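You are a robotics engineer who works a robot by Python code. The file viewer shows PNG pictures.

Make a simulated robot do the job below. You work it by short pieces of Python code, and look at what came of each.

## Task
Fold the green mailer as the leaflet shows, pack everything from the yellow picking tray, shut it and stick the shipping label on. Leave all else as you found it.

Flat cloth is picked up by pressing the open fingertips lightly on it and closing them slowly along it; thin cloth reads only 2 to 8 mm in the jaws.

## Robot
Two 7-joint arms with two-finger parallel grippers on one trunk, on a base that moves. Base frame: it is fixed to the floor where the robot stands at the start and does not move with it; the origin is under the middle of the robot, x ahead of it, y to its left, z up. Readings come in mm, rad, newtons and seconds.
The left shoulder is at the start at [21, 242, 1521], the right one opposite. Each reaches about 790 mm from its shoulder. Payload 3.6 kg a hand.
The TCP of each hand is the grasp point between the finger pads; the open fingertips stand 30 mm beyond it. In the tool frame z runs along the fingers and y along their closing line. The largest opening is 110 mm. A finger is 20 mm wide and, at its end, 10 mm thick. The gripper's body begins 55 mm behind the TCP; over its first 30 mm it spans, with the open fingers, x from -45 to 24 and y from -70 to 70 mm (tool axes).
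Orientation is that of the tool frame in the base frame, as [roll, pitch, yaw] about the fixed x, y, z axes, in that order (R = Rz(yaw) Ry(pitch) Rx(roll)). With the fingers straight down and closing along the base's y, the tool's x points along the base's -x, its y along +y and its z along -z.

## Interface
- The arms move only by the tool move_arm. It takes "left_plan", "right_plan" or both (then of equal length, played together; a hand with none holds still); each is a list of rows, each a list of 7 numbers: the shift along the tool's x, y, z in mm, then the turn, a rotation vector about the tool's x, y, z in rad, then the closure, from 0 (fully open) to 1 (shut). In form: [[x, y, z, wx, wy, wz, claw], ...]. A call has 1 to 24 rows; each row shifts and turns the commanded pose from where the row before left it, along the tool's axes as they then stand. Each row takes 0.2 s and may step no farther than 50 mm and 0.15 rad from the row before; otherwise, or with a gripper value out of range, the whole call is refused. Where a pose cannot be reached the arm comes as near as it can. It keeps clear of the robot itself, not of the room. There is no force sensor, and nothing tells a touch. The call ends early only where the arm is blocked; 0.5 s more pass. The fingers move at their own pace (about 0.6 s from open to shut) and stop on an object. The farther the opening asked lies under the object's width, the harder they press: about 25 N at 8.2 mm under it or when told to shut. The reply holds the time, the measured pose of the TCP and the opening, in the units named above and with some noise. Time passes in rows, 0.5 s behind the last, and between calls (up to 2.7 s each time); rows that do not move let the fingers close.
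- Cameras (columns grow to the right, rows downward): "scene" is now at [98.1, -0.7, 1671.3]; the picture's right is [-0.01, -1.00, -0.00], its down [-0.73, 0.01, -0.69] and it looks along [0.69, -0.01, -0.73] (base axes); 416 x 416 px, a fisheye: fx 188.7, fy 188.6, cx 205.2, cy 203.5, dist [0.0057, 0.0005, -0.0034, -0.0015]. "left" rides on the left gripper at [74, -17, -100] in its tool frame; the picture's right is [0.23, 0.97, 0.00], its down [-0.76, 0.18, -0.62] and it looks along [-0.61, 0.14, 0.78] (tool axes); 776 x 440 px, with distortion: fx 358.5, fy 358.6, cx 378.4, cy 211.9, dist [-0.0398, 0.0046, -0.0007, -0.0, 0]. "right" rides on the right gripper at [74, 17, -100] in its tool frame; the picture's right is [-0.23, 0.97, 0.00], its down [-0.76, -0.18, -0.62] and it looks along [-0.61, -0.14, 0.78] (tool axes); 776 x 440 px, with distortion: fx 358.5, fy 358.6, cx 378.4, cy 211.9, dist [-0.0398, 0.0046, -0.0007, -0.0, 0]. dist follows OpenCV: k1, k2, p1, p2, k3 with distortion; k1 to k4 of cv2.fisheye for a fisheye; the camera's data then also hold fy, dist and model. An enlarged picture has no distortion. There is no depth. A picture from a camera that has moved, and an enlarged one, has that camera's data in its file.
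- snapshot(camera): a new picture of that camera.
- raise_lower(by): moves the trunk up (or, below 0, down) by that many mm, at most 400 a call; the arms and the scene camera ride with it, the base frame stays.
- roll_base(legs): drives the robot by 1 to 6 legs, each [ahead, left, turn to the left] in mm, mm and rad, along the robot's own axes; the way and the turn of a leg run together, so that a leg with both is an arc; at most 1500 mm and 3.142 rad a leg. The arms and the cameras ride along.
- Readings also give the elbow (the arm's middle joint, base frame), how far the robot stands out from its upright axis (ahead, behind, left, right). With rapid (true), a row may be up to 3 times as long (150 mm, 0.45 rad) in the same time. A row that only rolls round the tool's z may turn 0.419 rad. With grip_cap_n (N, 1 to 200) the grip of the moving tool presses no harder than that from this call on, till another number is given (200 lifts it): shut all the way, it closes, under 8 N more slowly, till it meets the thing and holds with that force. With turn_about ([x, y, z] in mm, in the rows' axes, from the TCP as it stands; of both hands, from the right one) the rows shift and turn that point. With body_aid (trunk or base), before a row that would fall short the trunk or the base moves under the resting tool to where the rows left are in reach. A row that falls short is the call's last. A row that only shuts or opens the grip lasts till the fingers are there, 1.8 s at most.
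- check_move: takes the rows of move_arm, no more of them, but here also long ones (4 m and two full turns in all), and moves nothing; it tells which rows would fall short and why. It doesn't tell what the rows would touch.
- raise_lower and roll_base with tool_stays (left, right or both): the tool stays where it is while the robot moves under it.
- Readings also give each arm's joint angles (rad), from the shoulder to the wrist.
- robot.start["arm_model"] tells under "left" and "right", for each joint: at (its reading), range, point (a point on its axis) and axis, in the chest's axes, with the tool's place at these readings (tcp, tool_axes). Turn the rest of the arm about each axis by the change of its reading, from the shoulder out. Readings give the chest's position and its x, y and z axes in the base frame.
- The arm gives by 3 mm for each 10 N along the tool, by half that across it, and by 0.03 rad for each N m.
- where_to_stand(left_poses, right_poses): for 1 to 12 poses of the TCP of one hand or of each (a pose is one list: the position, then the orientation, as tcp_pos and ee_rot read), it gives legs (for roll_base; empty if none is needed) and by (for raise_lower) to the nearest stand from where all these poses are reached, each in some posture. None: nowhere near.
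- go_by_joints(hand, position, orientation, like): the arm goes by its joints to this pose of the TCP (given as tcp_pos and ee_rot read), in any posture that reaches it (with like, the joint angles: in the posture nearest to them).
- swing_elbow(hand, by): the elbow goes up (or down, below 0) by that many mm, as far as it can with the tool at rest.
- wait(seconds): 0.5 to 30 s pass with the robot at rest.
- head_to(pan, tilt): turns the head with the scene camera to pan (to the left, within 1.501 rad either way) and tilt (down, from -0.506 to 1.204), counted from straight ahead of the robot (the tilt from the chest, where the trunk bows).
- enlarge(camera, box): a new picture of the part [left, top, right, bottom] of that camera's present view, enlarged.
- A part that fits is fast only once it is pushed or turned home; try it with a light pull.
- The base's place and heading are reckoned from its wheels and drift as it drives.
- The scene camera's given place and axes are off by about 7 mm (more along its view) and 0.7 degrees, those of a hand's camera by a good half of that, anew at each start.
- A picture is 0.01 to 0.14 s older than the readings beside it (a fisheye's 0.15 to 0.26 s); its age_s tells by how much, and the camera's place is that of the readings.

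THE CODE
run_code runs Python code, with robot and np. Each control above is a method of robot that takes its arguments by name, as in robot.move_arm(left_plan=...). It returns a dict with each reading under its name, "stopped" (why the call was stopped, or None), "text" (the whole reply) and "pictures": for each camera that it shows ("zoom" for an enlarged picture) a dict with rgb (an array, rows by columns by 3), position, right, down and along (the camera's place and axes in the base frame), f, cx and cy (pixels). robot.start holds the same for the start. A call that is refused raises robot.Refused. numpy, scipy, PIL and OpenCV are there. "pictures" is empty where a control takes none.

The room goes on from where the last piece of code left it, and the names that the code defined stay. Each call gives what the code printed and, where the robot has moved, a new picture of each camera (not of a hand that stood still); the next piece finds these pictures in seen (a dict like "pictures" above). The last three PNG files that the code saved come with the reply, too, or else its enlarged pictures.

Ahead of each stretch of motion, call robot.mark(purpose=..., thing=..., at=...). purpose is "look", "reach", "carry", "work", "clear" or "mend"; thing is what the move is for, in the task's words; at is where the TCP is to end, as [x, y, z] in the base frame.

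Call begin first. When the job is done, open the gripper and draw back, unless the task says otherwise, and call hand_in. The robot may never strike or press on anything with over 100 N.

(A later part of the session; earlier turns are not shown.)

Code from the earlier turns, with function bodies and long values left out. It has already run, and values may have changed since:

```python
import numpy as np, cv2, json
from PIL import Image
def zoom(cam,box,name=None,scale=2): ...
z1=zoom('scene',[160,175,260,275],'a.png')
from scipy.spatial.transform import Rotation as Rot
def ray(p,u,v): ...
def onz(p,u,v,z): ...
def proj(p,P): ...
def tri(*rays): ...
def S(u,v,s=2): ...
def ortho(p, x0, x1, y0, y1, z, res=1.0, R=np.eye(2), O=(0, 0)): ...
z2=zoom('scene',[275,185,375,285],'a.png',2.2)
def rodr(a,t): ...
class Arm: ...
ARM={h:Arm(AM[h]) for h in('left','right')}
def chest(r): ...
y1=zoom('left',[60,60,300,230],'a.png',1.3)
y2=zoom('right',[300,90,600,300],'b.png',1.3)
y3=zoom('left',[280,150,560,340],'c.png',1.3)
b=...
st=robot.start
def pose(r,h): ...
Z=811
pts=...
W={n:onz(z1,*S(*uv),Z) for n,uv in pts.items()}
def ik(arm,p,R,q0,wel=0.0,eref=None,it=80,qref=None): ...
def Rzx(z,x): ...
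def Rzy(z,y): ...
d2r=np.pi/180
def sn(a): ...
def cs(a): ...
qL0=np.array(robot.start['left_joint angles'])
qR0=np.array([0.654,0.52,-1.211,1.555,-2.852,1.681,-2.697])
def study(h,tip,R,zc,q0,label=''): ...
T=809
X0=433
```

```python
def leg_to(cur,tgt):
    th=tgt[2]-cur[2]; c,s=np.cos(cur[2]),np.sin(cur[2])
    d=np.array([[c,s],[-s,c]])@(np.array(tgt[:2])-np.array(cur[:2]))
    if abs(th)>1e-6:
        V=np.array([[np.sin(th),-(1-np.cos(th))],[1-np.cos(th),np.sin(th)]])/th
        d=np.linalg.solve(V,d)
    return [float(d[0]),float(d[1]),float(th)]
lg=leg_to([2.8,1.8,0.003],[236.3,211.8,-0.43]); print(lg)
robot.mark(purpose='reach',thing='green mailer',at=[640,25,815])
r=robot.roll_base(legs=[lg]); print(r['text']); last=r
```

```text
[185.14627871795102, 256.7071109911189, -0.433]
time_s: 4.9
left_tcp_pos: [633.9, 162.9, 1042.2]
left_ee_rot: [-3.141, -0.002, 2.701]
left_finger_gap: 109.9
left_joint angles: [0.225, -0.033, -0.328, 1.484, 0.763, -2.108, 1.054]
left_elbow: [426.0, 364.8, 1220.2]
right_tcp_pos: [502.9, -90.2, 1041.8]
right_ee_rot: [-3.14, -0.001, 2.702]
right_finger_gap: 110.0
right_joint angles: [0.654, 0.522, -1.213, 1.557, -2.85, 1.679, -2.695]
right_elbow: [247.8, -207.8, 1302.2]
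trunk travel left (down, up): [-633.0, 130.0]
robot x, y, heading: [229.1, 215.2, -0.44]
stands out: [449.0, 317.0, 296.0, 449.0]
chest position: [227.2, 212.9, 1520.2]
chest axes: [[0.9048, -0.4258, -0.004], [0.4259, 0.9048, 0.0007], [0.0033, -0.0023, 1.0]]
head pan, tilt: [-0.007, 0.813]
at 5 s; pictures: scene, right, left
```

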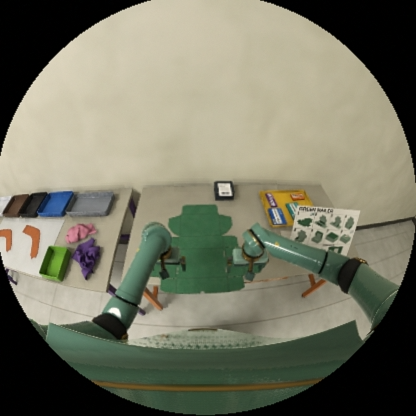

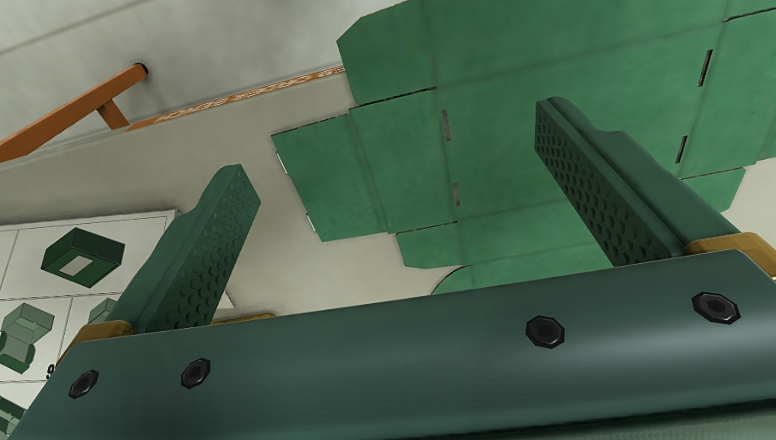

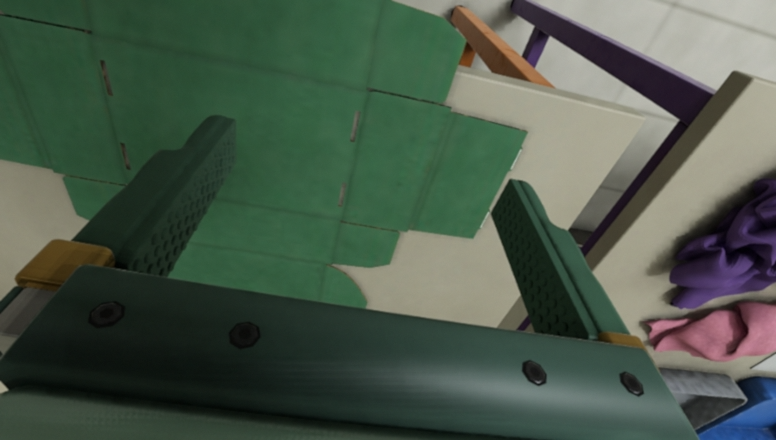

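```python
P1=last
w1=zoom('right',[255,0,555,290],'a.png',1.5)
w2=zoom('left',[300,20,600,310],'b.png',1.5)
w3=zoom('scene',[152,195,257,300],'c.png',2.4)
print(w1['rgb'].shape,w2['rgb'].shape,w3['rgb'].shape)
```

```text
(443, 776, 3) (443, 776, 3) (416, 416, 3)
at 5 s; pictures: a.png, b.png, c.png
```

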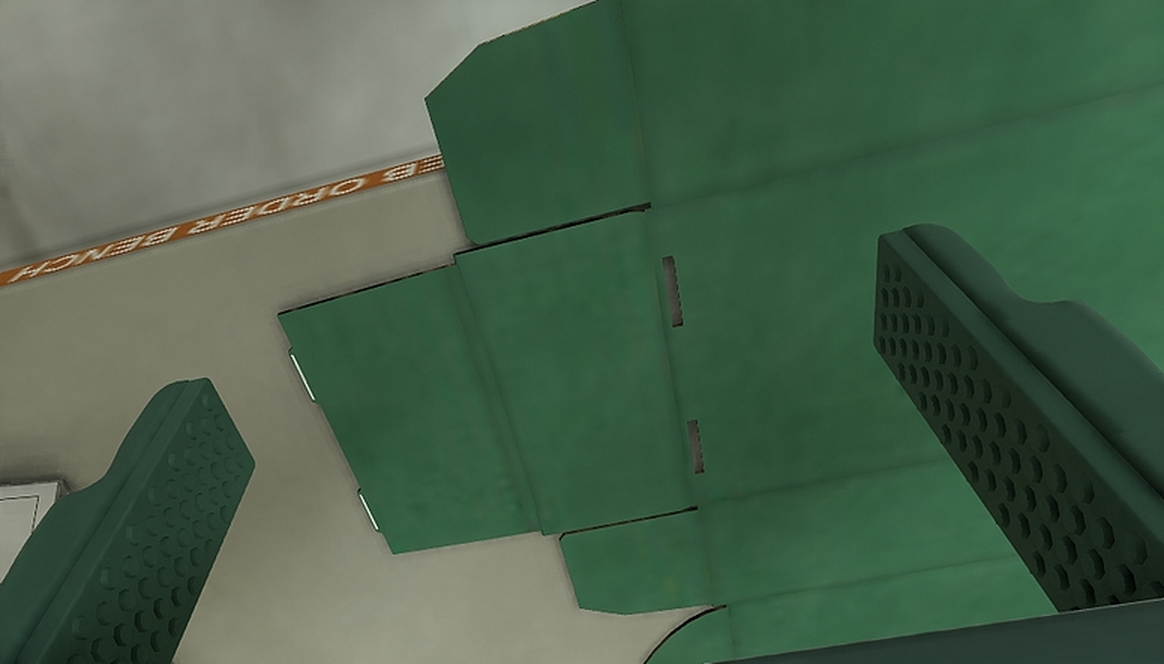

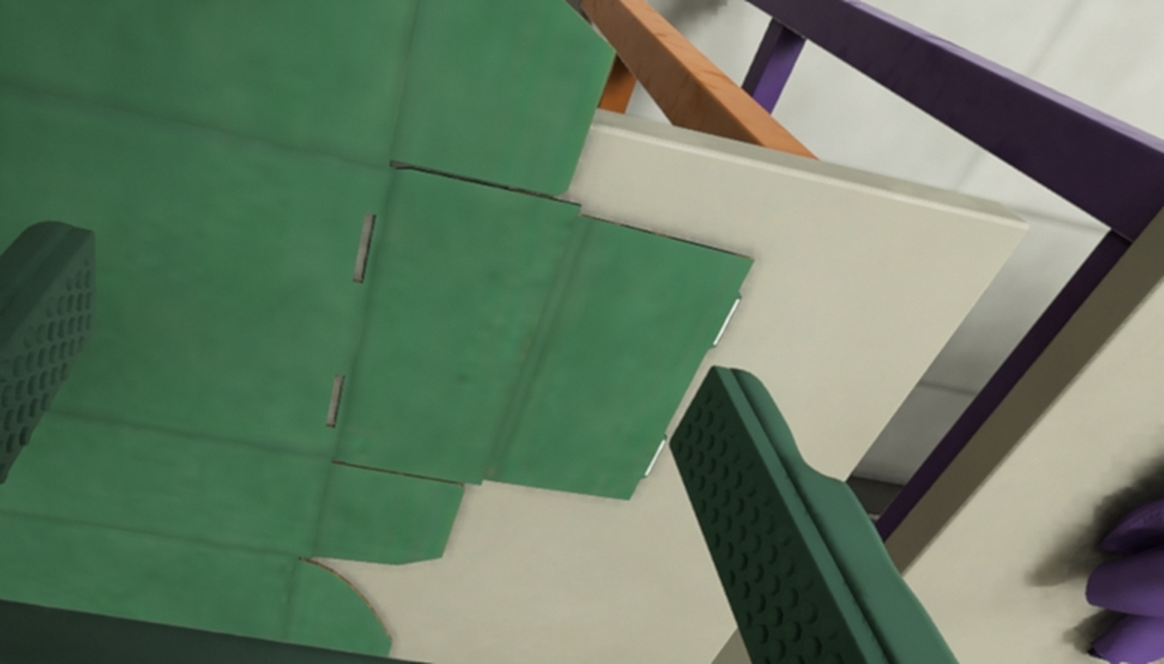

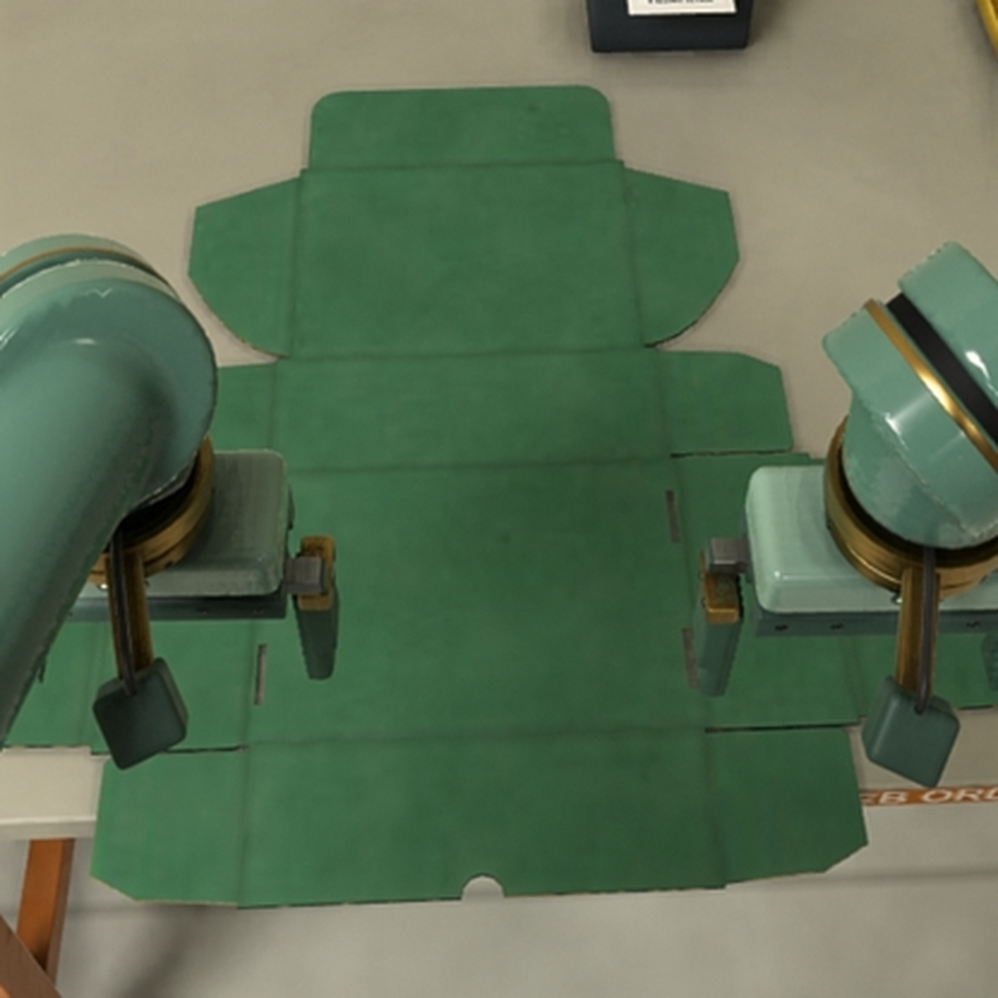

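```python
from scipy.optimize import least_squares
pr=P1['pictures']['right'];pl=P1['pictures']['left']
OBS=[]
def add(cam,p,s,old,R={},L={}):
    for side,D in ((-1,R),(1,L)):
        for n,uv in D.items(): OBS.append((cam,p,old,n,side,np.array(S(*uv,s))))
add('right',w1,1.5,0,R=dict(earFtip=(425,98),earFch=(479,44),slitF=(651,205),rimF=(454,254),innF=(277,313),innB=(394,554),rimB=(543,535),slitB=(697,508),earBtip=(579,608),earBch=(626,614),slotF=(672,291),slotB=(695.5,446),notchB=(726,605)))
add('left',w2,1.5,0,L=dict(slitF=(390,163),rimF=(582,205),innF=(754,259),innB=(629,500),rimB=(481,485),slitB=(332,461),earBtip=(442,558),earBch=(400,564),slotF=(364.5,248),slotB=(335.5,401),notchB=(298,557),earFtip=(616,50)))
add('scene',w3,2.4,0,R=dict(slitF=(705,731),slitB=(670,456),earFtip=(867,844),earFch=(826,872),frontC=(725,887),earBtip=(779,366),earBch=(741,353),notchB=(645,346),lidC=(623,160),dustA=(728,192),dustB=(739,258),slotB=(673,516),rimB=(808,453),rimF=(859,723)),
    L=dict(slitF=(246,746),earFtip=(91,874),earFch=(135,899),frontC=(238,907),lidC=(301,169),dustA=(196,207),dustB=(189,273),notchB=(290,357),slotF=(261,674),rimF=(91,753)))
add('right',pr,1,0,L=dict(slotF=(705,68),slotB=(682,149),slitF=(724,21)))
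add('left',pl,1,0,R=dict(slotF=(106,78),slotB=(125,156),slitF=(91,31),earBtip=(77,215),rimB=(53,172)))
add('right',y2,1.3,1,R=dict(slitF=(596,290),slitB=(478,541),frontC=(673,120),earFtip=(461,126),earFch=(537,108),rimF=(401,258),rimB=(321,519),innF=(195,239),innB=(159,489),slotF=(571.5,363),slotB=(510,492)))
add('left',y1,1.3,1,R=dict(earFtip=(232,85),earFch=(335,102),frontC=(521,194),rimF=(161,229),rimB=(83,553)))
add('left',y3,1.3,1,L=dict(slitF=(270,343),frontC=(374,237),earFtip=(484,338),earFch=(460,297),rimF=(412,418),innF=(531,487),slotF=(214,385)))
add('scene',z1,2,1,R=dict(slitF=(472,622),slitB=(552,430),slotF=(487,570),slotB=(528,470),frontC=(428,728),rimB=(662,468),earBtip=(677,400),earBch=(650,379),notchB=(579,349),lidC=(630,210),dustA=(706,262),dustB=(690,314)),
    L=dict(slitF=(140,494),slitB=(245,326),slotF=(173,455),slotB=(227,367),rimB=(150,297),innB=(53,271),earBtip=(197,246),earBch=(229,245),notchB=(298,260),lidC=(380,139),dustA=(287,139),dustB=(259,183)))
TP0=dict(slitF=(-83,120),slitB=(83,120),earFtip=(-145,198),earFch=(-160,175),earBtip=(145,198),earBch=(160,175),rimF=(-83,205),rimB=(83,205),innF=(-80,285),innB=(80,285),slotF=(-42,116),slotB=(42,116),frontC=(-162,120),notchB=(162,115),lidC=(325,113),dustA=(300,180),dustB=(240,180))
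names=list(TP0)
FING=[('right',w1,1.5,'right',[((207,377),(1,-1)),((256,464),(-1,-1)),((878,236),(1,1)),((874,345),(-1,1))]),
      ('left',w2,1.5,'left',[((95,232),(1,-1)),((93,337),(-1,-1)),((714,366),(1,1)),((669,443),(-1,1))])]
def fix(p,d):
    q=dict(p); M=np.stack([p['right'],p['down'],p['along']],1); M=Rot.from_matrix(M).as_matrix()
    q['position']=np.array(p['position'])+M@d[:3]; M2=M@Rot.from_rotvec(d[3:]).as_matrix()
    q['right'],q['down'],q['along']=M2.T; return q
def Rz(a): return rodr([0,0,1],a)
def unpack(x):
    return x[:4],x[4:7],dict(scene=x[7:13],left=x[13:19],right=x[19:25]),x[25:27],dict(zip(names,x[27:].reshape(-1,2)))
def res(x):
    b,od,cal,fg,TP=unpack(x); out=[]
    for cam,p,old,n,side,uv in OBS:
        X=np.array([b[0],b[1],b[2]])+Rz(b[3])@np.array([TP[n][0],side*TP[n][1],0])
        if old: X=b[:3]+Rz(od[2])@(X-b[:3])+[od[0],od[1],0]
        q=fix(p,cal[cam]); dist=np.linalg.norm(X-q['position'])
        out+=list((proj(q,X)[0]-uv)*dist/p['f']/(1.2 if cam=='scene' else 0.7))
    for cam,p,s,h,L in FING:
        tp,R=pose(P1,h); q=fix(p,cal[cam])
        for uv,(sx,sy) in L:
            X=tp+R@np.array([sx*fg[0],sy*55,fg[1]]); out+=list((proj(q,X)[0]-S(*uv,s))*150/p['f']/0.4)
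    for h,uv,sy in(('left',(320,678),-1),('right',(714,694),1)):
        tp,R=pose(P1,h); X=tp+R@np.array([10,sy*60,30]); out+=list((proj(fix(w3,cal['scene']),X)[0]-S(*uv,2.4))*700/w3['f']/2)
    out+=list(cal['scene']/np.array([5,5,9,.01,.01,.01]))+list(cal['left']/np.array([3,3,5,.006,.006,.006]))+list(cal['right']/np.array([3,3,5,.006,.006,.006]))
    out+=[(fg[0]-10)/1,(fg[1]-30)/.7,(TP['slitF'][0]+TP['slitB'][0])*10]+list(od/np.array([10,10,.02]))
    return np.array(out)
x0=np.r_[693,2,811,-0.43,0,0,0,np.zeros(18),10,30,np.array([TP0[n] for n in names],float).ravel()]
sol=least_squares(res,x0,loss='soft_l1',x_scale='jac')
b,od,CAL,fg,TP=unpack(sol.x)
np.set_printoptions(precision=3)
print(b,od,fg,np.sqrt(np.mean(res(sol.x)**2))); print(CAL)
cov=np.linalg.inv(sol.jac.T@sol.jac); print('sd',np.sqrt(np.diag(cov))[:4])
np.set_printoptions(precision=1)
for n in names: print(n,TP[n])
```

```text
Traceback (most recent call last):
  File "code14", line 3, in <module>
    pr=P1['pictures']['right'];pl=P1['pictures']['left']
       ~~~~~~~~~~~~~~^^^^^^^^^
KeyError: 'right'
at 5 s; pictures: none, as the robot has not moved
```

```python
print(P1['pictures'].keys(), seen.keys())
from scipy.optimize import least_squares
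pr=seen.get('right') or robot.snapshot(camera='right')['pictures']['right']
pl=seen.get('left') or robot.snapshot(camera='left')['pictures']['left']
OBS=[]
def add(cam,p,s,old,R={},L={}):
    for side,D in ((-1,R),(1,L)):
        for n,uv in D.items(): OBS.append((cam,p,old,n,side,np.array(S(*uv,s))))
add('right',w1,1.5,0,R=dict(earFtip=(425,98),earFch=(479,44),slitF=(651,205),rimF=(454,254),innF=(277,313),innB=(394,554),rimB=(543,535),slitB=(697,508),earBtip=(579,608),earBch=(626,614),slotF=(672,291),slotB=(695.5,446),notchB=(726,605)))
add('left',w2,1.5,0,L=dict(slitF=(390,163),rimF=(582,205),innF=(754,259),innB=(629,500),rimB=(481,485),slitB=(332,461),earBtip=(442,558),earBch=(400,564),slotF=(364.5,248),slotB=(335.5,401),notchB=(298,557),earFtip=(616,50)))
add('scene',w3,2.4,0,R=dict(slitF=(705,731),slitB=(670,456),earFtip=(867,844),earFch=(826,872),frontC=(725,887),earBtip=(779,366),earBch=(741,353),notchB=(645,346),lidC=(623,160),dustA=(728,192),dustB=(739,258),slotB=(673,516),rimB=(808,453),rimF=(859,723)),
    L=dict(slitF=(246,746),earFtip=(91,874),earFch=(135,899),frontC=(238,907),lidC=(301,169),dustA=(196,207),dustB=(189,273),notchB=(290,357),slotF=(261,674),rimF=(91,753)))
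add('right',pr,1,0,L=dict(slotF=(705,68),slotB=(682,149),slitF=(724,21)))
add('left',pl,1,0,R=dict(slotF=(106,78),slotB=(125,156),slitF=(91,31),earBtip=(77,215),rimB=(53,172)))
add('right',y2,1.3,1,R=dict(slitF=(596,290),slitB=(478,541),frontC=(673,120),earFtip=(461,126),earFch=(537,108),rimF=(401,258),rimB=(321,519),innF=(195,239),innB=(159,489),slotF=(571.5,363),slotB=(510,492)))
add('left',y1,1.3,1,R=dict(earFtip=(232,85),earFch=(335,102),frontC=(521,194),rimF=(161,229),rimB=(83,553)))
add('left',y3,1.3,1,L=dict(slitF=(270,343),frontC=(374,237),earFtip=(484,338),earFch=(460,297),rimF=(412,418),innF=(531,487),slotF=(214,385)))
add('scene',z1,2,1,R=dict(slitF=(472,622),slitB=(552,430),slotF=(487,570),slotB=(528,470),frontC=(428,728),rimB=(662,468),earBtip=(677,400),earBch=(650,379),notchB=(579,349),lidC=(630,210),dustA=(706,262),dustB=(690,314)),
    L=dict(slitF=(140,494),slitB=(245,326),slotF=(173,455),slotB=(227,367),rimB=(150,297),innB=(53,271),earBtip=(197,246),earBch=(229,245),notchB=(298,260),lidC=(380,139),dustA=(287,139),dustB=(259,183)))
TP0=dict(slitF=(-83,120),slitB=(83,120),earFtip=(-145,198),earFch=(-160,175),earBtip=(145,198),earBch=(160,175),rimF=(-83,205),rimB=(83,205),innF=(-80,285),innB=(80,285),slotF=(-42,116),slotB=(42,116),frontC=(-162,120),notchB=(162,115),lidC=(325,113),dustA=(300,180),dustB=(240,180))
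names=list(TP0)
FING=[('right',w1,1.5,'right',[((207,377),(1,-1)),((256,464),(-1,-1)),((878,236),(1,1)),((874,345),(-1,1))]),
      ('left',w2,1.5,'left',[((95,232),(1,-1)),((93,337),(-1,-1)),((714,366),(1,1)),((669,443),(-1,1))])]
def fix(p,d):
    q=dict(p); M=np.stack([p['right'],p['down'],p['along']],1); M=Rot.from_matrix(M).as_matrix()
    q['position']=np.array(p['position'])+M@d[:3]; M2=M@Rot.from_rotvec(d[3:]).as_matrix()
    q['right'],q['down'],q['along']=M2.T; return q
def Rz(a): return rodr([0,0,1],a)
def unpack(x):
    return x[:4],x[4:7],dict(scene=x[7:13],left=x[13:19],right=x[19:25]),x[25:27],dict(zip(names,x[27:].reshape(-1,2)))
def res(x):
    b,od,cal,fg,TP=unpack(x); out=[]; cache={}
    for cam,p,old,n,side,uv in OBS:
        X=np.array([b[0],b[1],b[2]])+Rz(b[3])@np.array([TP[n][0],side*TP[n][1],0])
        if old: X=b[:3]+Rz(od[2])@(X-b[:3])+[od[0],od[1],0]
        if id(p) not in cache: cache[id(p)]=fix(p,cal[cam])
        q=cache[id(p)]; dist=np.linalg.norm(X-q['position'])
        out+=list((proj(q,X)[0]-uv)*dist/p['f']/(1.2 if cam=='scene' else 0.7))
    for cam,p,s,h,L in FING:
        tp,R=pose(P1,h); q=fix(p,cal[cam])
        for uv,(sx,sy) in L:
            X=tp+R@np.array([sx*fg[0],sy*55,fg[1]]); out+=list((proj(q,X)[0]-S(*uv,s))*150/p['f']/0.4)
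    for h,uv,sy in(('left',(320,678),-1),('right',(714,694),1)):
        tp,R=pose(P1,h); X=tp+R@np.array([10,sy*60,30]); out+=list((proj(fix(w3,cal['scene']),X)[0]-S(*uv,2.4))*700/w3['f']/2)
    out+=list(cal['scene']/np.array([5,5,9,.01,.01,.01]))+list(cal['left']/np.array([3,3,5,.006,.006,.006]))+list(cal['right']/np.array([3,3,5,.006,.006,.006]))
    out+=[(fg[0]-10)/1,(fg[1]-30)/.7,(TP['slitF'][0]+TP['slitB'][0])*10]+list(od/np.array([10,10,.02]))
    return np.array(out)
x0=np.r_[693,2,811,-0.43,0,0,0,np.zeros(18),10,30,np.array([TP0[n] for n in names],float).ravel()]
sol=least_squares(res,x0,loss='soft_l1',x_scale='jac',max_nfev=40)
b,od,CAL,fg,TP=unpack(sol.x)
np.set_printoptions(precision=3)
print(b,od,fg,np.sqrt(np.mean(res(sol.x)**2))); print(CAL)
cov=np.linalg.inv(sol.jac.T@sol.jac); print('sd',np.sqrt(np.diag(cov))[:4])
np.set_printoptions(precision=1)
for n in names: print(n,TP[n])
```

```text
dict_keys([]) dict_keys(['scene', 'right', 'left'])
[700.382  -4.631 796.988  -0.421] [ 4.322  3.059 -0.002] [ 9.634 29.729] 0.9223842007593951
{'scene': array([0.003, 0.047, 2.205, 0.007, 0.014, 0.007]), 'left': array([ 1.326, -3.697,  3.742, -0.004, -0.001, -0.006]), 'right': array([-1.641, -2.562, 14.028, -0.006, -0.012, -0.002])}
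sd [1.136 0.705 2.042 0.002]
slitF [-84.5 124.8]
slitB [ 84.5 124.8]
earFtip [-146.5  200.7]
earFch [-159.1  175.8]
earBtip [147.1 202.2]
earBch [158.3 177.9]
rimF [-84.2 208.9]
rimB [ 83.3 209.7]
innF [-77.3 295.2]
innB [ 76.8 295.9]
slotF [-44.  120.5]
slotB [ 43.2 120.9]
frontC [-164.3  123.9]
notchB [165.5 116.5]
lidC [325.8 114.8]
dustA [293.1 188.1]
dustB [234.4 188.1]
at 5 s; pictures: none, as the robot has not moved
```

```python
TZ=795.5
E=[onz(fix(w2,CAL['left']),*S(*uv,1.5),TZ) for uv in((595,124),(1025,228))]+[onz(fix(w1,CAL['right']),*S(*uv,1.5),TZ) for uv in((443,168),(0,288))]
for e in E: print(Rz(-b[3])@(e-b[:3]))
print('robot in box frame',Rz(-b[3])@(np.array([229.1,215.2,0])-b[:3]))
# work frame: origin = first place of the blank's centre, on the bench top; u ahead, v left, w up
WR=Rz(b[3]); WO=np.array([b[0],b[1],TZ])
def toW(p): return WO+WR@np.asarray(p,float)
def frW(p): return WR.T@(np.asarray(p,float)-WO)
def wcam(p,cam):
    q=fix(p,CAL[cam]); q['position']=frW(q['position'])
    for k in('right','down','along'): q[k]=WR.T@q[k]
    return q
def wpose(r,h):
    p,R=pose(r,h); return frW(p),WR.T@R
G=dict(D=84.5,W=124.8,H=81,Hs=82,rim=5.5,Hi=83,L=161,Lw=114.8,Ht=72,t=1.5)
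def HT(R=np.eye(3),t=(0,0,0)):
    M=np.eye(4);M[:3,:3]=R;M[:3,3]=t;return M
def child(M,origin,outdir,ang):
    # child frame: x away from the crease, y along the crease, z = inner face
    o=np.array(outdir,float); R=np.stack([o,np.cross([0,0,1],o),[0,0,1]],1)
    return M@HT(R@rodr([0,1,0],-ang*d2r),origin)
def rect(a,w): return np.array([(0,-w),(a,-w),(a,w),(0,w)],float)
def model(st):
    g=lambda k: st.get(k,0.0)
    M=HT(Rz(g('yaw')*d2r),(g('u'),g('v'),g('w')+G['t']))
    if g('tilt') or g('roll'):
        e=np.array([st.get('pivot',-119),0,0]); Rt=rodr([0,1,0],-g('tilt')*d2r)@rodr([1,0,0],g('roll')*d2r); M=HT(Rt,e-Rt@e)@M
    D,W=G['D'],G['W']; Pn={'base':(M,np.array([(-D,-W),(D,-W),(D,W),(-D,W)]))}
    ear=np.array([(0,2),(78,2),(78,62.5),(53,74.5),(0,74.5)],float)
    for n,s in(('F',-1),('B',1)):
        Mw=child(M,(s*D,0,0),(s,0,0),g(n)); Pn[n]=(Mw,rect(G['H']-(1 if n=='F' else 0),W-1))
        for sd,k in(('L',1),('R',-1)):
            yy=k*s; Pn['e'+n+sd]=(child(Mw,(0,yy*(W-1.5),0),(0,yy,0),g('e'+n+sd)),ear*[1,-yy])
    Ml=child(Pn['B'][0],(G['H'],0,0),(1,0,0),g('lid')); Pn['lid']=(Ml,rect(G['L'],G['Lw']))
    dust=np.array([(0,1),(15,3),(30,10),(45,24),(58,43),(73,69),(73,128),(0,154)],float)
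    for sd,k in(('L',1),('R',-1)):
        Pn['d'+sd]=(child(Ml,(0,k*G['Lw'],0),(0,k,0),g('d'+sd)),dust*[1,-k])
        Mo=child(M,(0,k*W,0),(0,k,0),g('s'+sd)); Pn['s'+sd]=(Mo,rect(G['Hs'],84))
        Mr=child(Mo,(G['Hs'],0,0),(1,0,0),g('i'+sd)/2); Pn['r'+sd]=(Mr,rect(G['rim'],80))
        Pn['i'+sd]=(child(Mr,(G['rim'],0,0),(1,0,0),g('i'+sd)/2),rect(G['Hi'],77))
    Ht=G['Ht']; Pn['tuck']=(child(Ml,(G['L'],0,0),(1,0,0),g('tuck')),np.array([(0,-108),(Ht-15,-108),(Ht-4,-104),(Ht,-93),(Ht,93),(Ht-4,104),(Ht-15,108),(0,108)],float))
    return Pn
def PP(Pn,n,x,y,z=0): return (Pn[n][0]@np.array([x,y,z,1.]))[:3]
_sc={}
def samples(n,poly,step=4):
    key=(n,poly.tobytes())
    if key not in _sc:
        pts=[]
        for a,c in zip(poly,np.roll(poly,-1,0)):
            k=int(np.linalg.norm(c-a)/2)+1; pts+=list(a+(c-a)*np.arange(k)[:,None]/k)
        lo,hi=poly.min(0),poly.max(0)
        for x in np.arange(lo[0],hi[0],step):
            for y in np.arange(lo[1],hi[1],step):
                if cv2.pointPolygonTest(poly.astype(np.float32),(float(x),float(y)),False)>0: pts.append((x,y))
        _sc[key]=np.c_[np.array(pts),np.zeros(len(pts)),np.ones(len(pts))]
    return _sc[key]
def parts(h,gap):
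    s=-1 if h=='left' else 1; g=gap/2; B={}
    for k,n in((1,'+'),(-1,'-')):
        B['tip'+n]=((0,k*(g+5),15),(10,5,15)); B['fin'+n]=((0,k*(g+9),-27),(10.5,9,28))
    B['body']=((-10.5,0,-85),(34.5,70,30)); B['neck']=((0,0,-135),(44,44,25)); B['cam']=((85,s*19,-113),(20,20,20)); B['stalk']=((55,s*12,-128),(30,10,10))
    return B
def hand_sdf(h,p,R,gap,X):
    Y=(X-p)@R; out={}
    for n,(c,e) in parts(h,gap).items():
        q=np.abs(Y-c)-e; out[n]=np.linalg.norm(np.maximum(q,0),axis=1)+np.minimum(q.max(1),0)
    out['wrist']=np.linalg.norm(Y-[0,0,-190],axis=1)-58
    return out
def hand_pts(h,p,R,gap):
    out={}
    for n,(c,e) in parts(h,gap).items():
        out[n]=np.array([p+R@(np.array(c)+np.array(e)*[i,j,k]) for i in(-1,0,1) for j in(-1,0,1) for k in(-1,0,1)])
    return out
UE=-119.0
def clear(h,p,R,gap,st,thr=12,other=None):
    Pn=model(st); res=[]
    for n,(M,poly) in Pn.items():
        X=(samples(n,poly)@M.T)[:,:3]
        for k,d in hand_sdf(h,p,R,gap,X).items():
            if d.min()<thr: res.append((d.min(),k,n))
    for k,X in hand_pts(h,p,R,gap).items():
        d=np.where(X[:,0]>UE,X[:,2],np.hypot(UE-X[:,0],np.maximum(X[:,2],0))).min()
        if d<thr: res.append((d,k,'TABLE'))
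        if other:
            for k2,d in hand_sdf(*other,X).items():
                if d.min()<25: res.append((d.min(),k,'o:'+k2))
    if other:
        d=np.linalg.norm((p-190*R[:,2])-(other[1]-190*other[2][:,2]))-116
        if d<30: res.append((d,'wrist','o:wrist'))
    return ' '.join(f'{k}/{n}:{d:.0f}' for d,k,n in sorted(res))
def overlay(q,st,name=None,scale=2,hands=(),pts=()):
    im=cv2.resize(q['rgb'],None,fx=scale,fy=scale,interpolation=cv2.INTER_CUBIC).copy()
    def line(a,c,col):
        X=np.linspace(a,c,12)
        ok=(X-q['position'])@q['along']>0.35*np.linalg.norm(X-q['position'],axis=1)
        if ok.sum()<2: return
        uv=(proj(q,X[ok])+.5)*scale-.5
        cv2.polylines(im,[np.round(uv*16).astype(np.int32)],False,col,1,cv2.LINE_AA,4)
    if st is not None:
        for n,(M,poly) in model(st).items():
            X=np.array([(M@[x,y,0,1])[:3] for x,y in poly])
            for a,c in zip(X,np.roll(X,-1,0)): line(a,c,(255,60,60))
    for X in pts:
        uv=(proj(q,X)[0]+.5)*scale-.5; cv2.circle(im,tuple(int(round(t)) for t in uv),3,(255,255,0),1)
    if name: Image.fromarray(im).save(name)
    return im
ST={}
_=overlay(wcam(w3,'scene'),ST,'a.png',2.4)
_=overlay(wcam(w1,'right'),ST,'b.png',1.5)
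```

```text
[-118.2  204.1   -1.5]
[-116.4  407.5   -1.5]
[-119.3 -202.7   -1.5]
[-118.4 -411.7   -1.5]
robot in box frame [-520.     8.1 -797. ]
at 5 s; pictures: a.png, b.png
```

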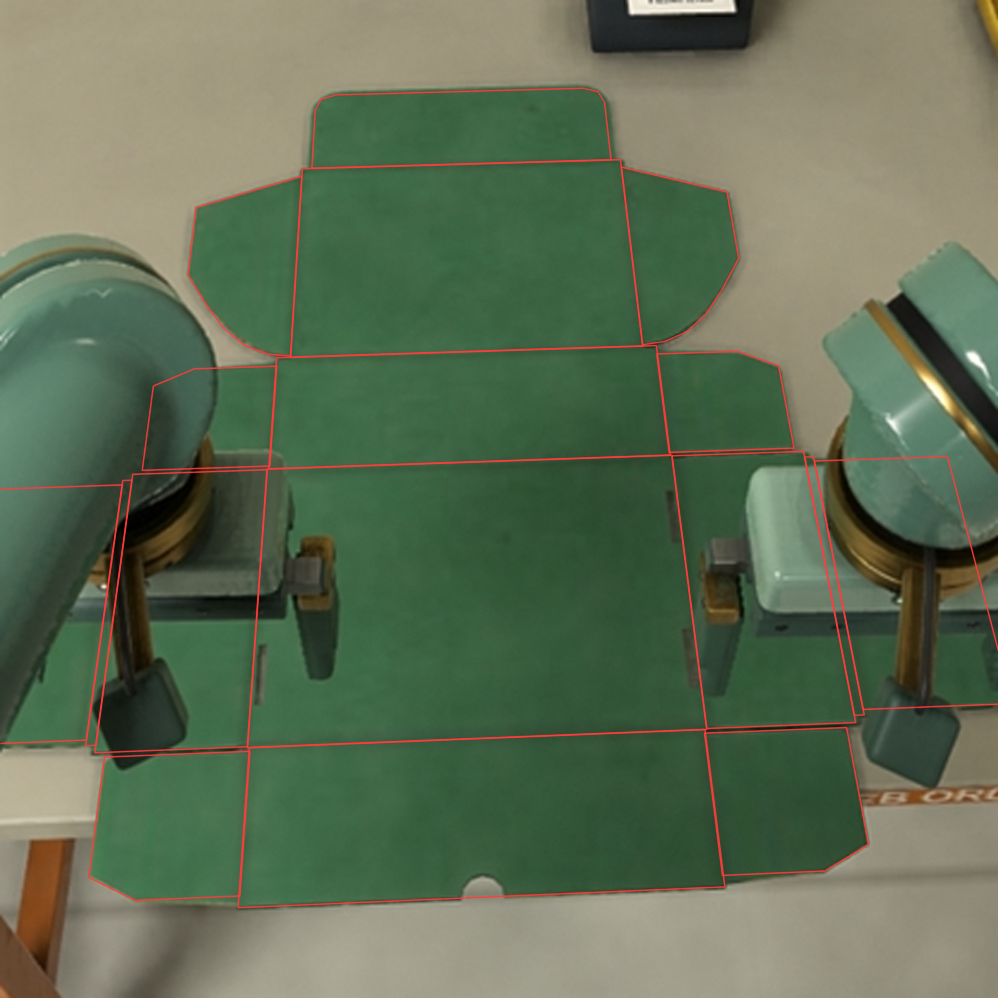

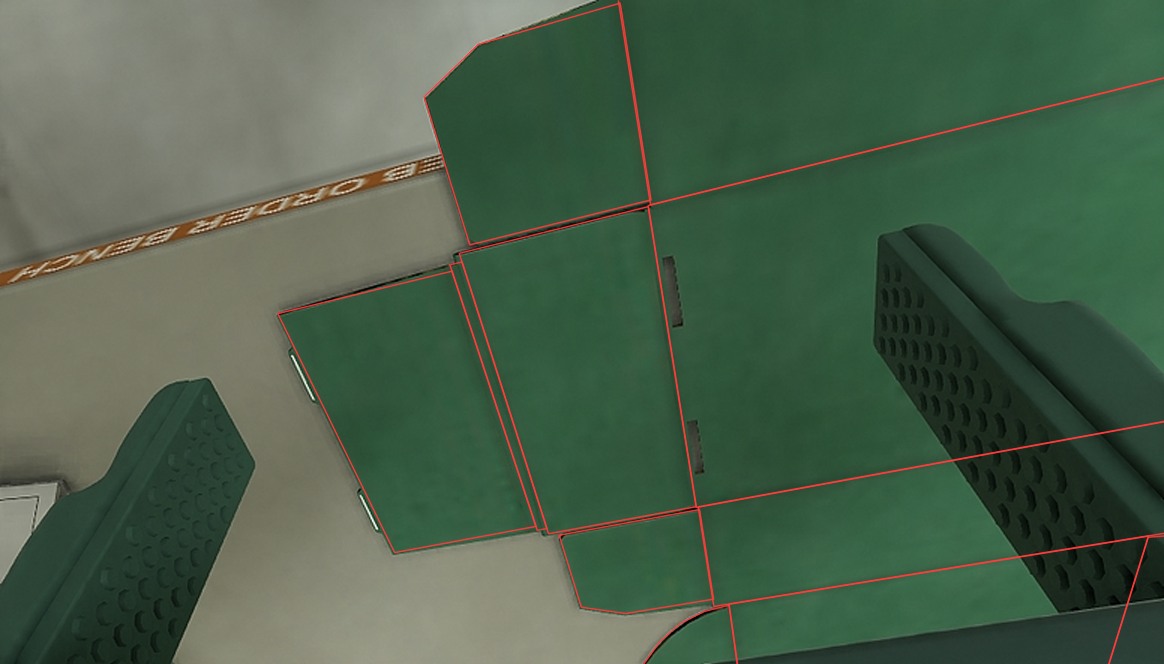

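```python
robot.mark(purpose='reach',thing='green mailer',at=[float(t) for t in toW([-85,0,30])])
r=robot.raise_lower(by=-385,tool_stays='both'); print(r['text']); last=r
```

```text
time_s: 6.1
left_tcp_pos: [634.2, 163.0, 1042.2]
left_ee_rot: [-3.141, -0.002, 2.701]
left_finger_gap: 109.9
left_joint angles: [0.22, -0.084, -0.272, 1.583, 0.805, -2.279, 1.105]
left_elbow: [419.9, 351.9, 1190.7]
left hand out of reach, approached as far as the arm can: row 1
right_tcp_pos: [502.9, -89.8, 1042.3]
right_ee_rot: [-3.14, -0.001, 2.702]
right_finger_gap: 110.0
right_joint angles: [0.7, 0.56, -1.215, 1.658, -2.848, 1.768, -2.688]
right_elbow: [251.7, -223.1, 1279.7]
trunk travel left (down, up): [-600.0, 163.0]
robot x, y, heading: [228.8, 215.0, -0.44]
stands out: [449.0, 318.0, 299.0, 458.0]
chest position: [228.8, 212.2, 1488.9]
chest axes: [[0.9049, -0.4255, -0.007], [0.4255, 0.905, 0.0], [0.0063, -0.003, 1.0]]
head pan, tilt: [-0.007, 0.813]
at 6 s; pictures: scene
```

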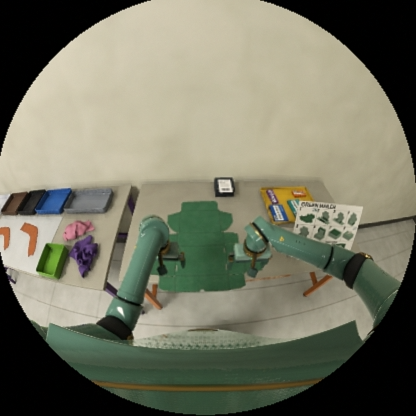

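```python
from scipy.spatial.transform import Slerp
np.set_printoptions(precision=1)
CMD={h:wpose(last,h) for h in('left','right')}; GAP=dict(left=110.,right=110.)
def tp(tip,R,off=(0,0,30)):
    "TCP pose that puts the tool point off at tip"
    return np.array(tip,float)-R@np.array(off,float),R
def rv(Ra,Rb): return Rot.from_matrix(Ra.T@Rb).as_rotvec()
def seg(a,c,n,off=(0,0,0)):
    "n waypoints from pose a to c (p,R,gap); the tool point off goes straight"
    off=np.array(off,float); w=rv(a[1],c[1]); A=a[0]+a[1]@off; C=c[0]+c[1]@off; out=[]
    for i in range(1,n+1):
        t=i/n; R=a[1]@Rot.from_rotvec(w*t).as_matrix(); out.append((A+(C-A)*t-R@off,R,a[2]+(c[2]-a[2])*t))
    return out
def nrows(a,c,v=40,w=0.13): return max(1,int(np.ceil(max(np.linalg.norm(c[0]-a[0])/v,np.linalg.norm(rv(a[1],c[1]))/w))))
def cur(h): return (*CMD[h],GAP[h])
def path(h,keys,v=40,w=0.13,start=None,off=(0,0,0)):
    a=start or cur(h); out=[]
    for c in keys:
        out+=seg(a,c,nrows(a,c,v,w),off); a=c
    return out
def spline(h,keys,n,start=None):
    "smooth path through the keys, n rows"
    from scipy.interpolate import PchipInterpolator as PI
    K=[start or cur(h)]+list(keys)
    d=[max(np.linalg.norm(c[0]-a[0])/45,np.linalg.norm(rv(a[1],c[1]))/.14,1e-3) for a,c in zip(K,K[1:])]
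    s=np.r_[0,np.cumsum(d)]; t=np.linspace(0,s[-1],n+1)[1:]
    P=PI(s,np.array([k[0] for k in K]))(t); Rs=Slerp(s,Rot.from_matrix([k[1] for k in K]))(np.minimum(t,s[-1])).as_matrix(); g=np.interp(t,s,[k[2] for k in K])
    return list(zip(P,Rs,g))
def rows(h,wps,start=None):
    p,R=(start or cur(h))[:2]; out=[]
    for p2,R2,g in wps:
        out.append([float(t) for t in np.r_[R.T@(p2-p),rv(R,R2),np.clip(1-g/110,0,1)]]); p,R=p2,R2
    return out
def pad(L,Rr):
    if L and Rr:
        n=max(len(L),len(Rr)); L=L+[L[-1]]*(n-len(L)); Rr=Rr+[Rr[-1]]*(n-len(Rr))
    return L,Rr
def report(r,hs=('left','right')):
    print('t',r['time_s'],'stopped:',r['stopped'],'|',[l for l in r['text'].split('\n') if any(k in l for k in('reach','block','short','bump','back'))])
    for h in hs:
        p,R=wpose(r,h); print(f" {h}: tcp {p} err {p-CMD[h][0]} rot {np.round(Rot.from_matrix(R@CMD[h][1].T).as_rotvec()*1000)} gap {r[h+'_finger_gap']} q {r[h+'_joint angles']} elbow {np.round(frW(r[h+'_elbow']))}")
def go(L=None,R=None,**kw):
    global last
    L,R=pad(L,R); n=len(L or R); k=int(np.ceil(n/24)); m=int(np.ceil(n/k))
    for i in range(0,n,m):
        a={}
        if L: a['left_plan']=rows('left',L[i:i+m])
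        if R: a['right_plan']=rows('right',R[i:i+m])
        r=robot.move_arm(**a,**kw); last=r
        for h,Wp in(('left',L),('right',R)):
            if Wp: e=Wp[i:i+m][-1]; CMD[h]=(e[0],e[1]); GAP[h]=e[2]
        if r['stopped'] or 'out of reach' in r['text']: print('SHORT'); break
    report(r); return r
def rebase(*hs):
    for h in hs: CMD[h]=wpose(last,h)
def chk(L=None,R=None):
    L,R=pad(L,R); n=len(L or R); idx=np.unique(np.round(np.linspace(0,n-1,min(n,24))).astype(int)); a={}
    if L: a['left_plan']=rows('left',[L[i] for i in idx])
    if R: a['right_plan']=rows('right',[R[i] for i in idx])
    print(n,'rows:',robot.check_move(**a)['text'])
def mark(purpose,thing,p): robot.mark(purpose=purpose,thing=thing,at=[float(round(t,1)) for t in toW(p)])
def simq(h,wps,q=None,dz=0,du=0,every=1,show=True):
    c,C=chest(last); c=c+[0,0,dz]+WR@[du,0,0]; q=np.array(last[h+'_joint angles'] if q is None else q)
    for i,w in enumerate(wps):
        q,ep,eo,P=ik(ARM[h],C.T@(toW(w[0])-c),C.T@WR@w[1],q)
        if show and (i%every==0 or i==len(wps)-1 or ep>1): print(i,np.round(q,2).tolist(),'elbow',np.round(frW(c+C@P[3])),'wrist',np.round(frW(c+C@P[5])),'' if ep<1 and eo<.01 else f'MISS {ep:.0f} {eo:.2f}')
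    return q
def Rlean(a): return Rzx([sn(a),0,-cs(a)],[-1,0,0])
CP=(10,0,30)
print(CMD)
Rl0=Rzx([.42,-.75,-.5],[-1,0,0])
Lw=(*tp([60,215,215],Rl0),110.)
Lp=path('left',[Lw]); chk(L=Lp); simq('left',Lp,every=3)
Rh=(*tp([-70,0,190],Rlean(32),CP),70.)
qh=simq('right',[Rh],q=[0.45,0.1,-0.9,1.5,0.5,-1.5,1.5])
q0=np.array(last['right_joint angles']); c,C=chest(last)
for t in np.linspace(0,1,9):
    p,R,P,A=ARM['right'].fk(q0+(qh-q0)*t); print(np.round(frW(c+C@p)),np.round(WR.T@C@R[:,2],2).tolist())
```

```text
{'left': (array([-128.9,  126. ,  246.7]), array([[-1.,  0., -0.],
       [ 0.,  1., -0.],
       [ 0., -0., -1.]])), 'right': (array([-145.4, -158.4,  246.8]), array([[-1.,  0., -0.],
       [ 0.,  1., -0.],
       [ 0., -0., -1.]]))}
9 rows: left hand would fall short: row 9 (row 9: the arm is stretched; short by 3.0 mm and 0.017 rad; another posture of the arm reaches the last pose; with body_aid the robot looks for a place from which the rows are in reach)
0 [0.24, -0.03, -0.23, 1.57, 0.87, -2.15, 1.02] elbow [-396.  230.  397.] wrist [-118.  159.  434.] 
3 [0.31, 0.09, -0.07, 1.39, 1.06, -1.76, 0.7] elbow [-375.  270.  405.] wrist [-86. 253. 409.] 
6 [0.46, 0.14, 0.12, 0.98, 1.32, -1.49, 0.26] elbow [-334.  290.  428.] wrist [-55. 335. 364.] 
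8 [0.9, 0.24, 0.44, 0.03, 1.35, -1.28, -0.43] elbow [-243.  327.  526.] wrist [-31. 383. 336.] MISS 13 0.03
0 [0.46, 0.04, -1.04, 1.32, 0.35, -1.45, 1.46] elbow [-354. -227.  419.] wrist [-178.   -0.  382.] 
[-145. -158.  247.] [0.0, 0.0, -1.0]
[-152.  -61.  255.] [-0.03, 0.41, -0.91]
[-146.   24.  295.] [0.0, 0.76, -0.65]
[-117.   76.  348.] [0.17, 0.93, -0.33]
[-69.  89. 386.] [0.45, 0.89, -0.09]
[-21.  70. 385.] [0.73, 0.68, -0.06]
[  2.  38. 343.] [0.87, 0.41, -0.25]
[-18.  12. 278.] [0.81, 0.17, -0.57]
[-77.  -0. 221.] [0.53, 0.0, -0.85]
at 6 s; pictures: scene
```

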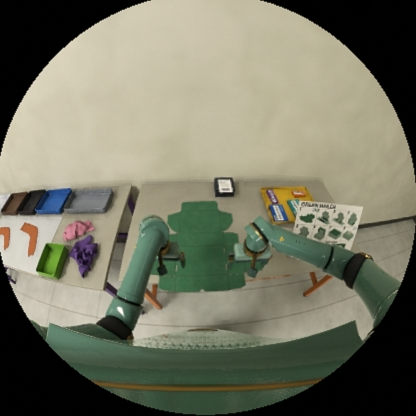

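```python
Lw=(*tp([0,270,230],Rl0),110.)
Lp=path('left',[Lw],v=45); chk(L=Lp); qq=simq('left',Lp,every=9)
Rh=(*tp([-70,0,215],Rlean(32),CP),70.)
print('after lowering')
for dz,hz in((-150,-150),(-250,-150),(-350,-150)):
    qq=simq('left',[(Lw[0]+[0,0,hz],Lw[1],0)],q=qq,dz=dz); qh=simq('right',[(Rh[0]+[0,0,hz],Rh[1],0)],q=qh,dz=dz)
mark('reach','green mailer',Lw[0])
r=go(L=Lp)
def euler(R): return [float(t) for t in Rot.from_matrix(WR@R).as_euler('xyz')]
mark('reach','green mailer',Rh[0])
r=robot.go_by_joints(hand='right',position=[float(t) for t in toW(Rh[0])],orientation=euler(Rh[1]),like=[0.55,0.15,-1.15,1.4,0.45,-1.45,1.55]); last=r
CMD['right']=Rh[:2]; report(r)
```

```text
9 rows: every row is in reach
0 [0.22, -0.02, -0.22, 1.6, 0.88, -2.17, 1.02] elbow [-403.  232.  394.] wrist [-124.  165.  435.] 
8 [0.43, 0.24, 0.34, 0.88, 1.63, -1.64, 0.09] elbow [-346.  327.  430.] wrist [-93. 436. 341.] 
after lowering
0 [0.43, 0.24, 0.34, 0.88, 1.63, -1.64, 0.09] elbow [-346.  327.  280.] wrist [-93. 436. 191.] 
0 [0.45, 0.05, -1.0, 1.41, 0.39, -1.56, 1.46] elbow [-354. -229.  268.] wrist [-178.   -0.  257.] 
0 [0.36, 0.28, 0.3, 1.31, 1.74, -1.81, 0.52] elbow [-365.  337.  173.] wrist [-93. 436. 191.] 
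0 [0.46, -0.01, -0.86, 1.68, 0.56, -1.96, 1.48] elbow [-351. -216.  171.] wrist [-178.   -0.  257.] 
0 [0.41, 0.38, 0.24, 1.55, 1.87, -1.93, 0.87] elbow [-355.  365.   90.] wrist [-93. 436. 191.] 
0 [0.49, -0.18, -0.68, 1.83, 0.71, -2.39, 1.51] elbow [-342. -165.   85.] wrist [-178.   -0.  257.] 
t 8.4 stopped: None | []
 left: tcp [-10.6 294.2 243.2] err [ 2.   1.5 -1.9] rot [-2. -1. -3.] gap 109.9 q [0.442, 0.241, 0.34, 0.852, 1.628, -1.639, 0.066] elbow [-342.  328.  434.]
 right: tcp [-145.4 -158.7  246.5] err [-0.  -0.2 -0.3] rot [0. 0. 0.] gap 110.0 q [0.7, 0.56, -1.215, 1.656, -2.848, 1.766, -2.69] elbow [-320. -383.  484.]
t 13.1 stopped: None | []
 left: tcp [-11.7 294.4 242.9] err [ 1.   1.7 -2.2] rot [-1.  1. -4.] gap 109.9 q [0.435, 0.241, 0.339, 0.873, 1.63, -1.646, 0.082] elbow [-345.  327.  429.]
 right: tcp [-77.2  -0.2 244.6] err [ 0.2 -0.2 -1.1] rot [ 4.  0. -1.] gap 110.0 q [0.496, 0.073, -1.065, 1.422, 0.442, -1.566, 1.52] elbow [-343. -239.  421.]
at 13 s; pictures: scene, right, left
```

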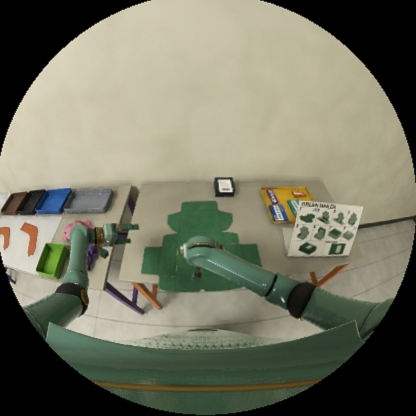

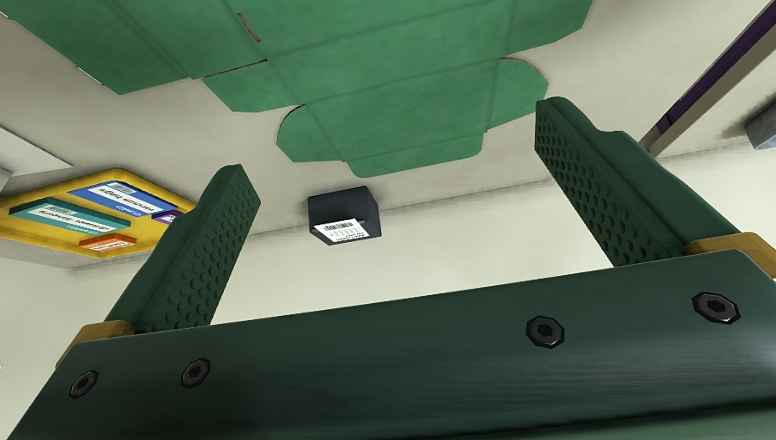

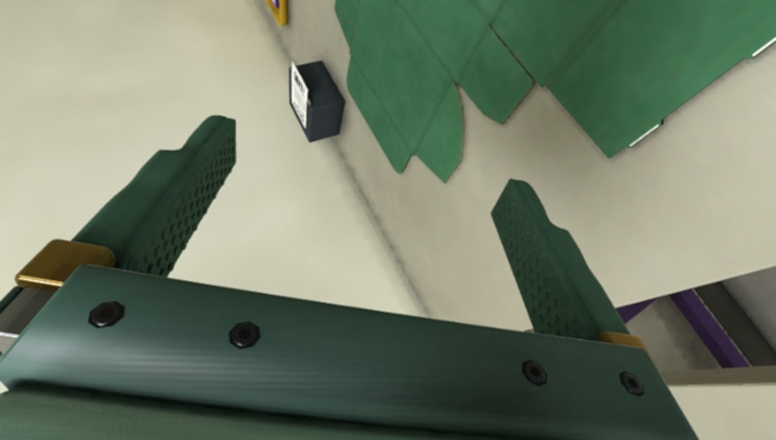

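```python
V2=dict(seen); R2=last
_=zoom('scene',[288,198,366,262],'a.png',2.4)
t1=zoom('right',[0,160,220,280],'b.png',1.3)
t2=zoom('right',[280,170,410,260],'c.png',1.3)
t3=zoom('left',[270,50,370,150])
t4=zoom('scene',[205,168,245,208])
t5=zoom('scene',[255,178,315,238])
```

```text
at 13 s; pictures: a.png, b.png, c.png
```

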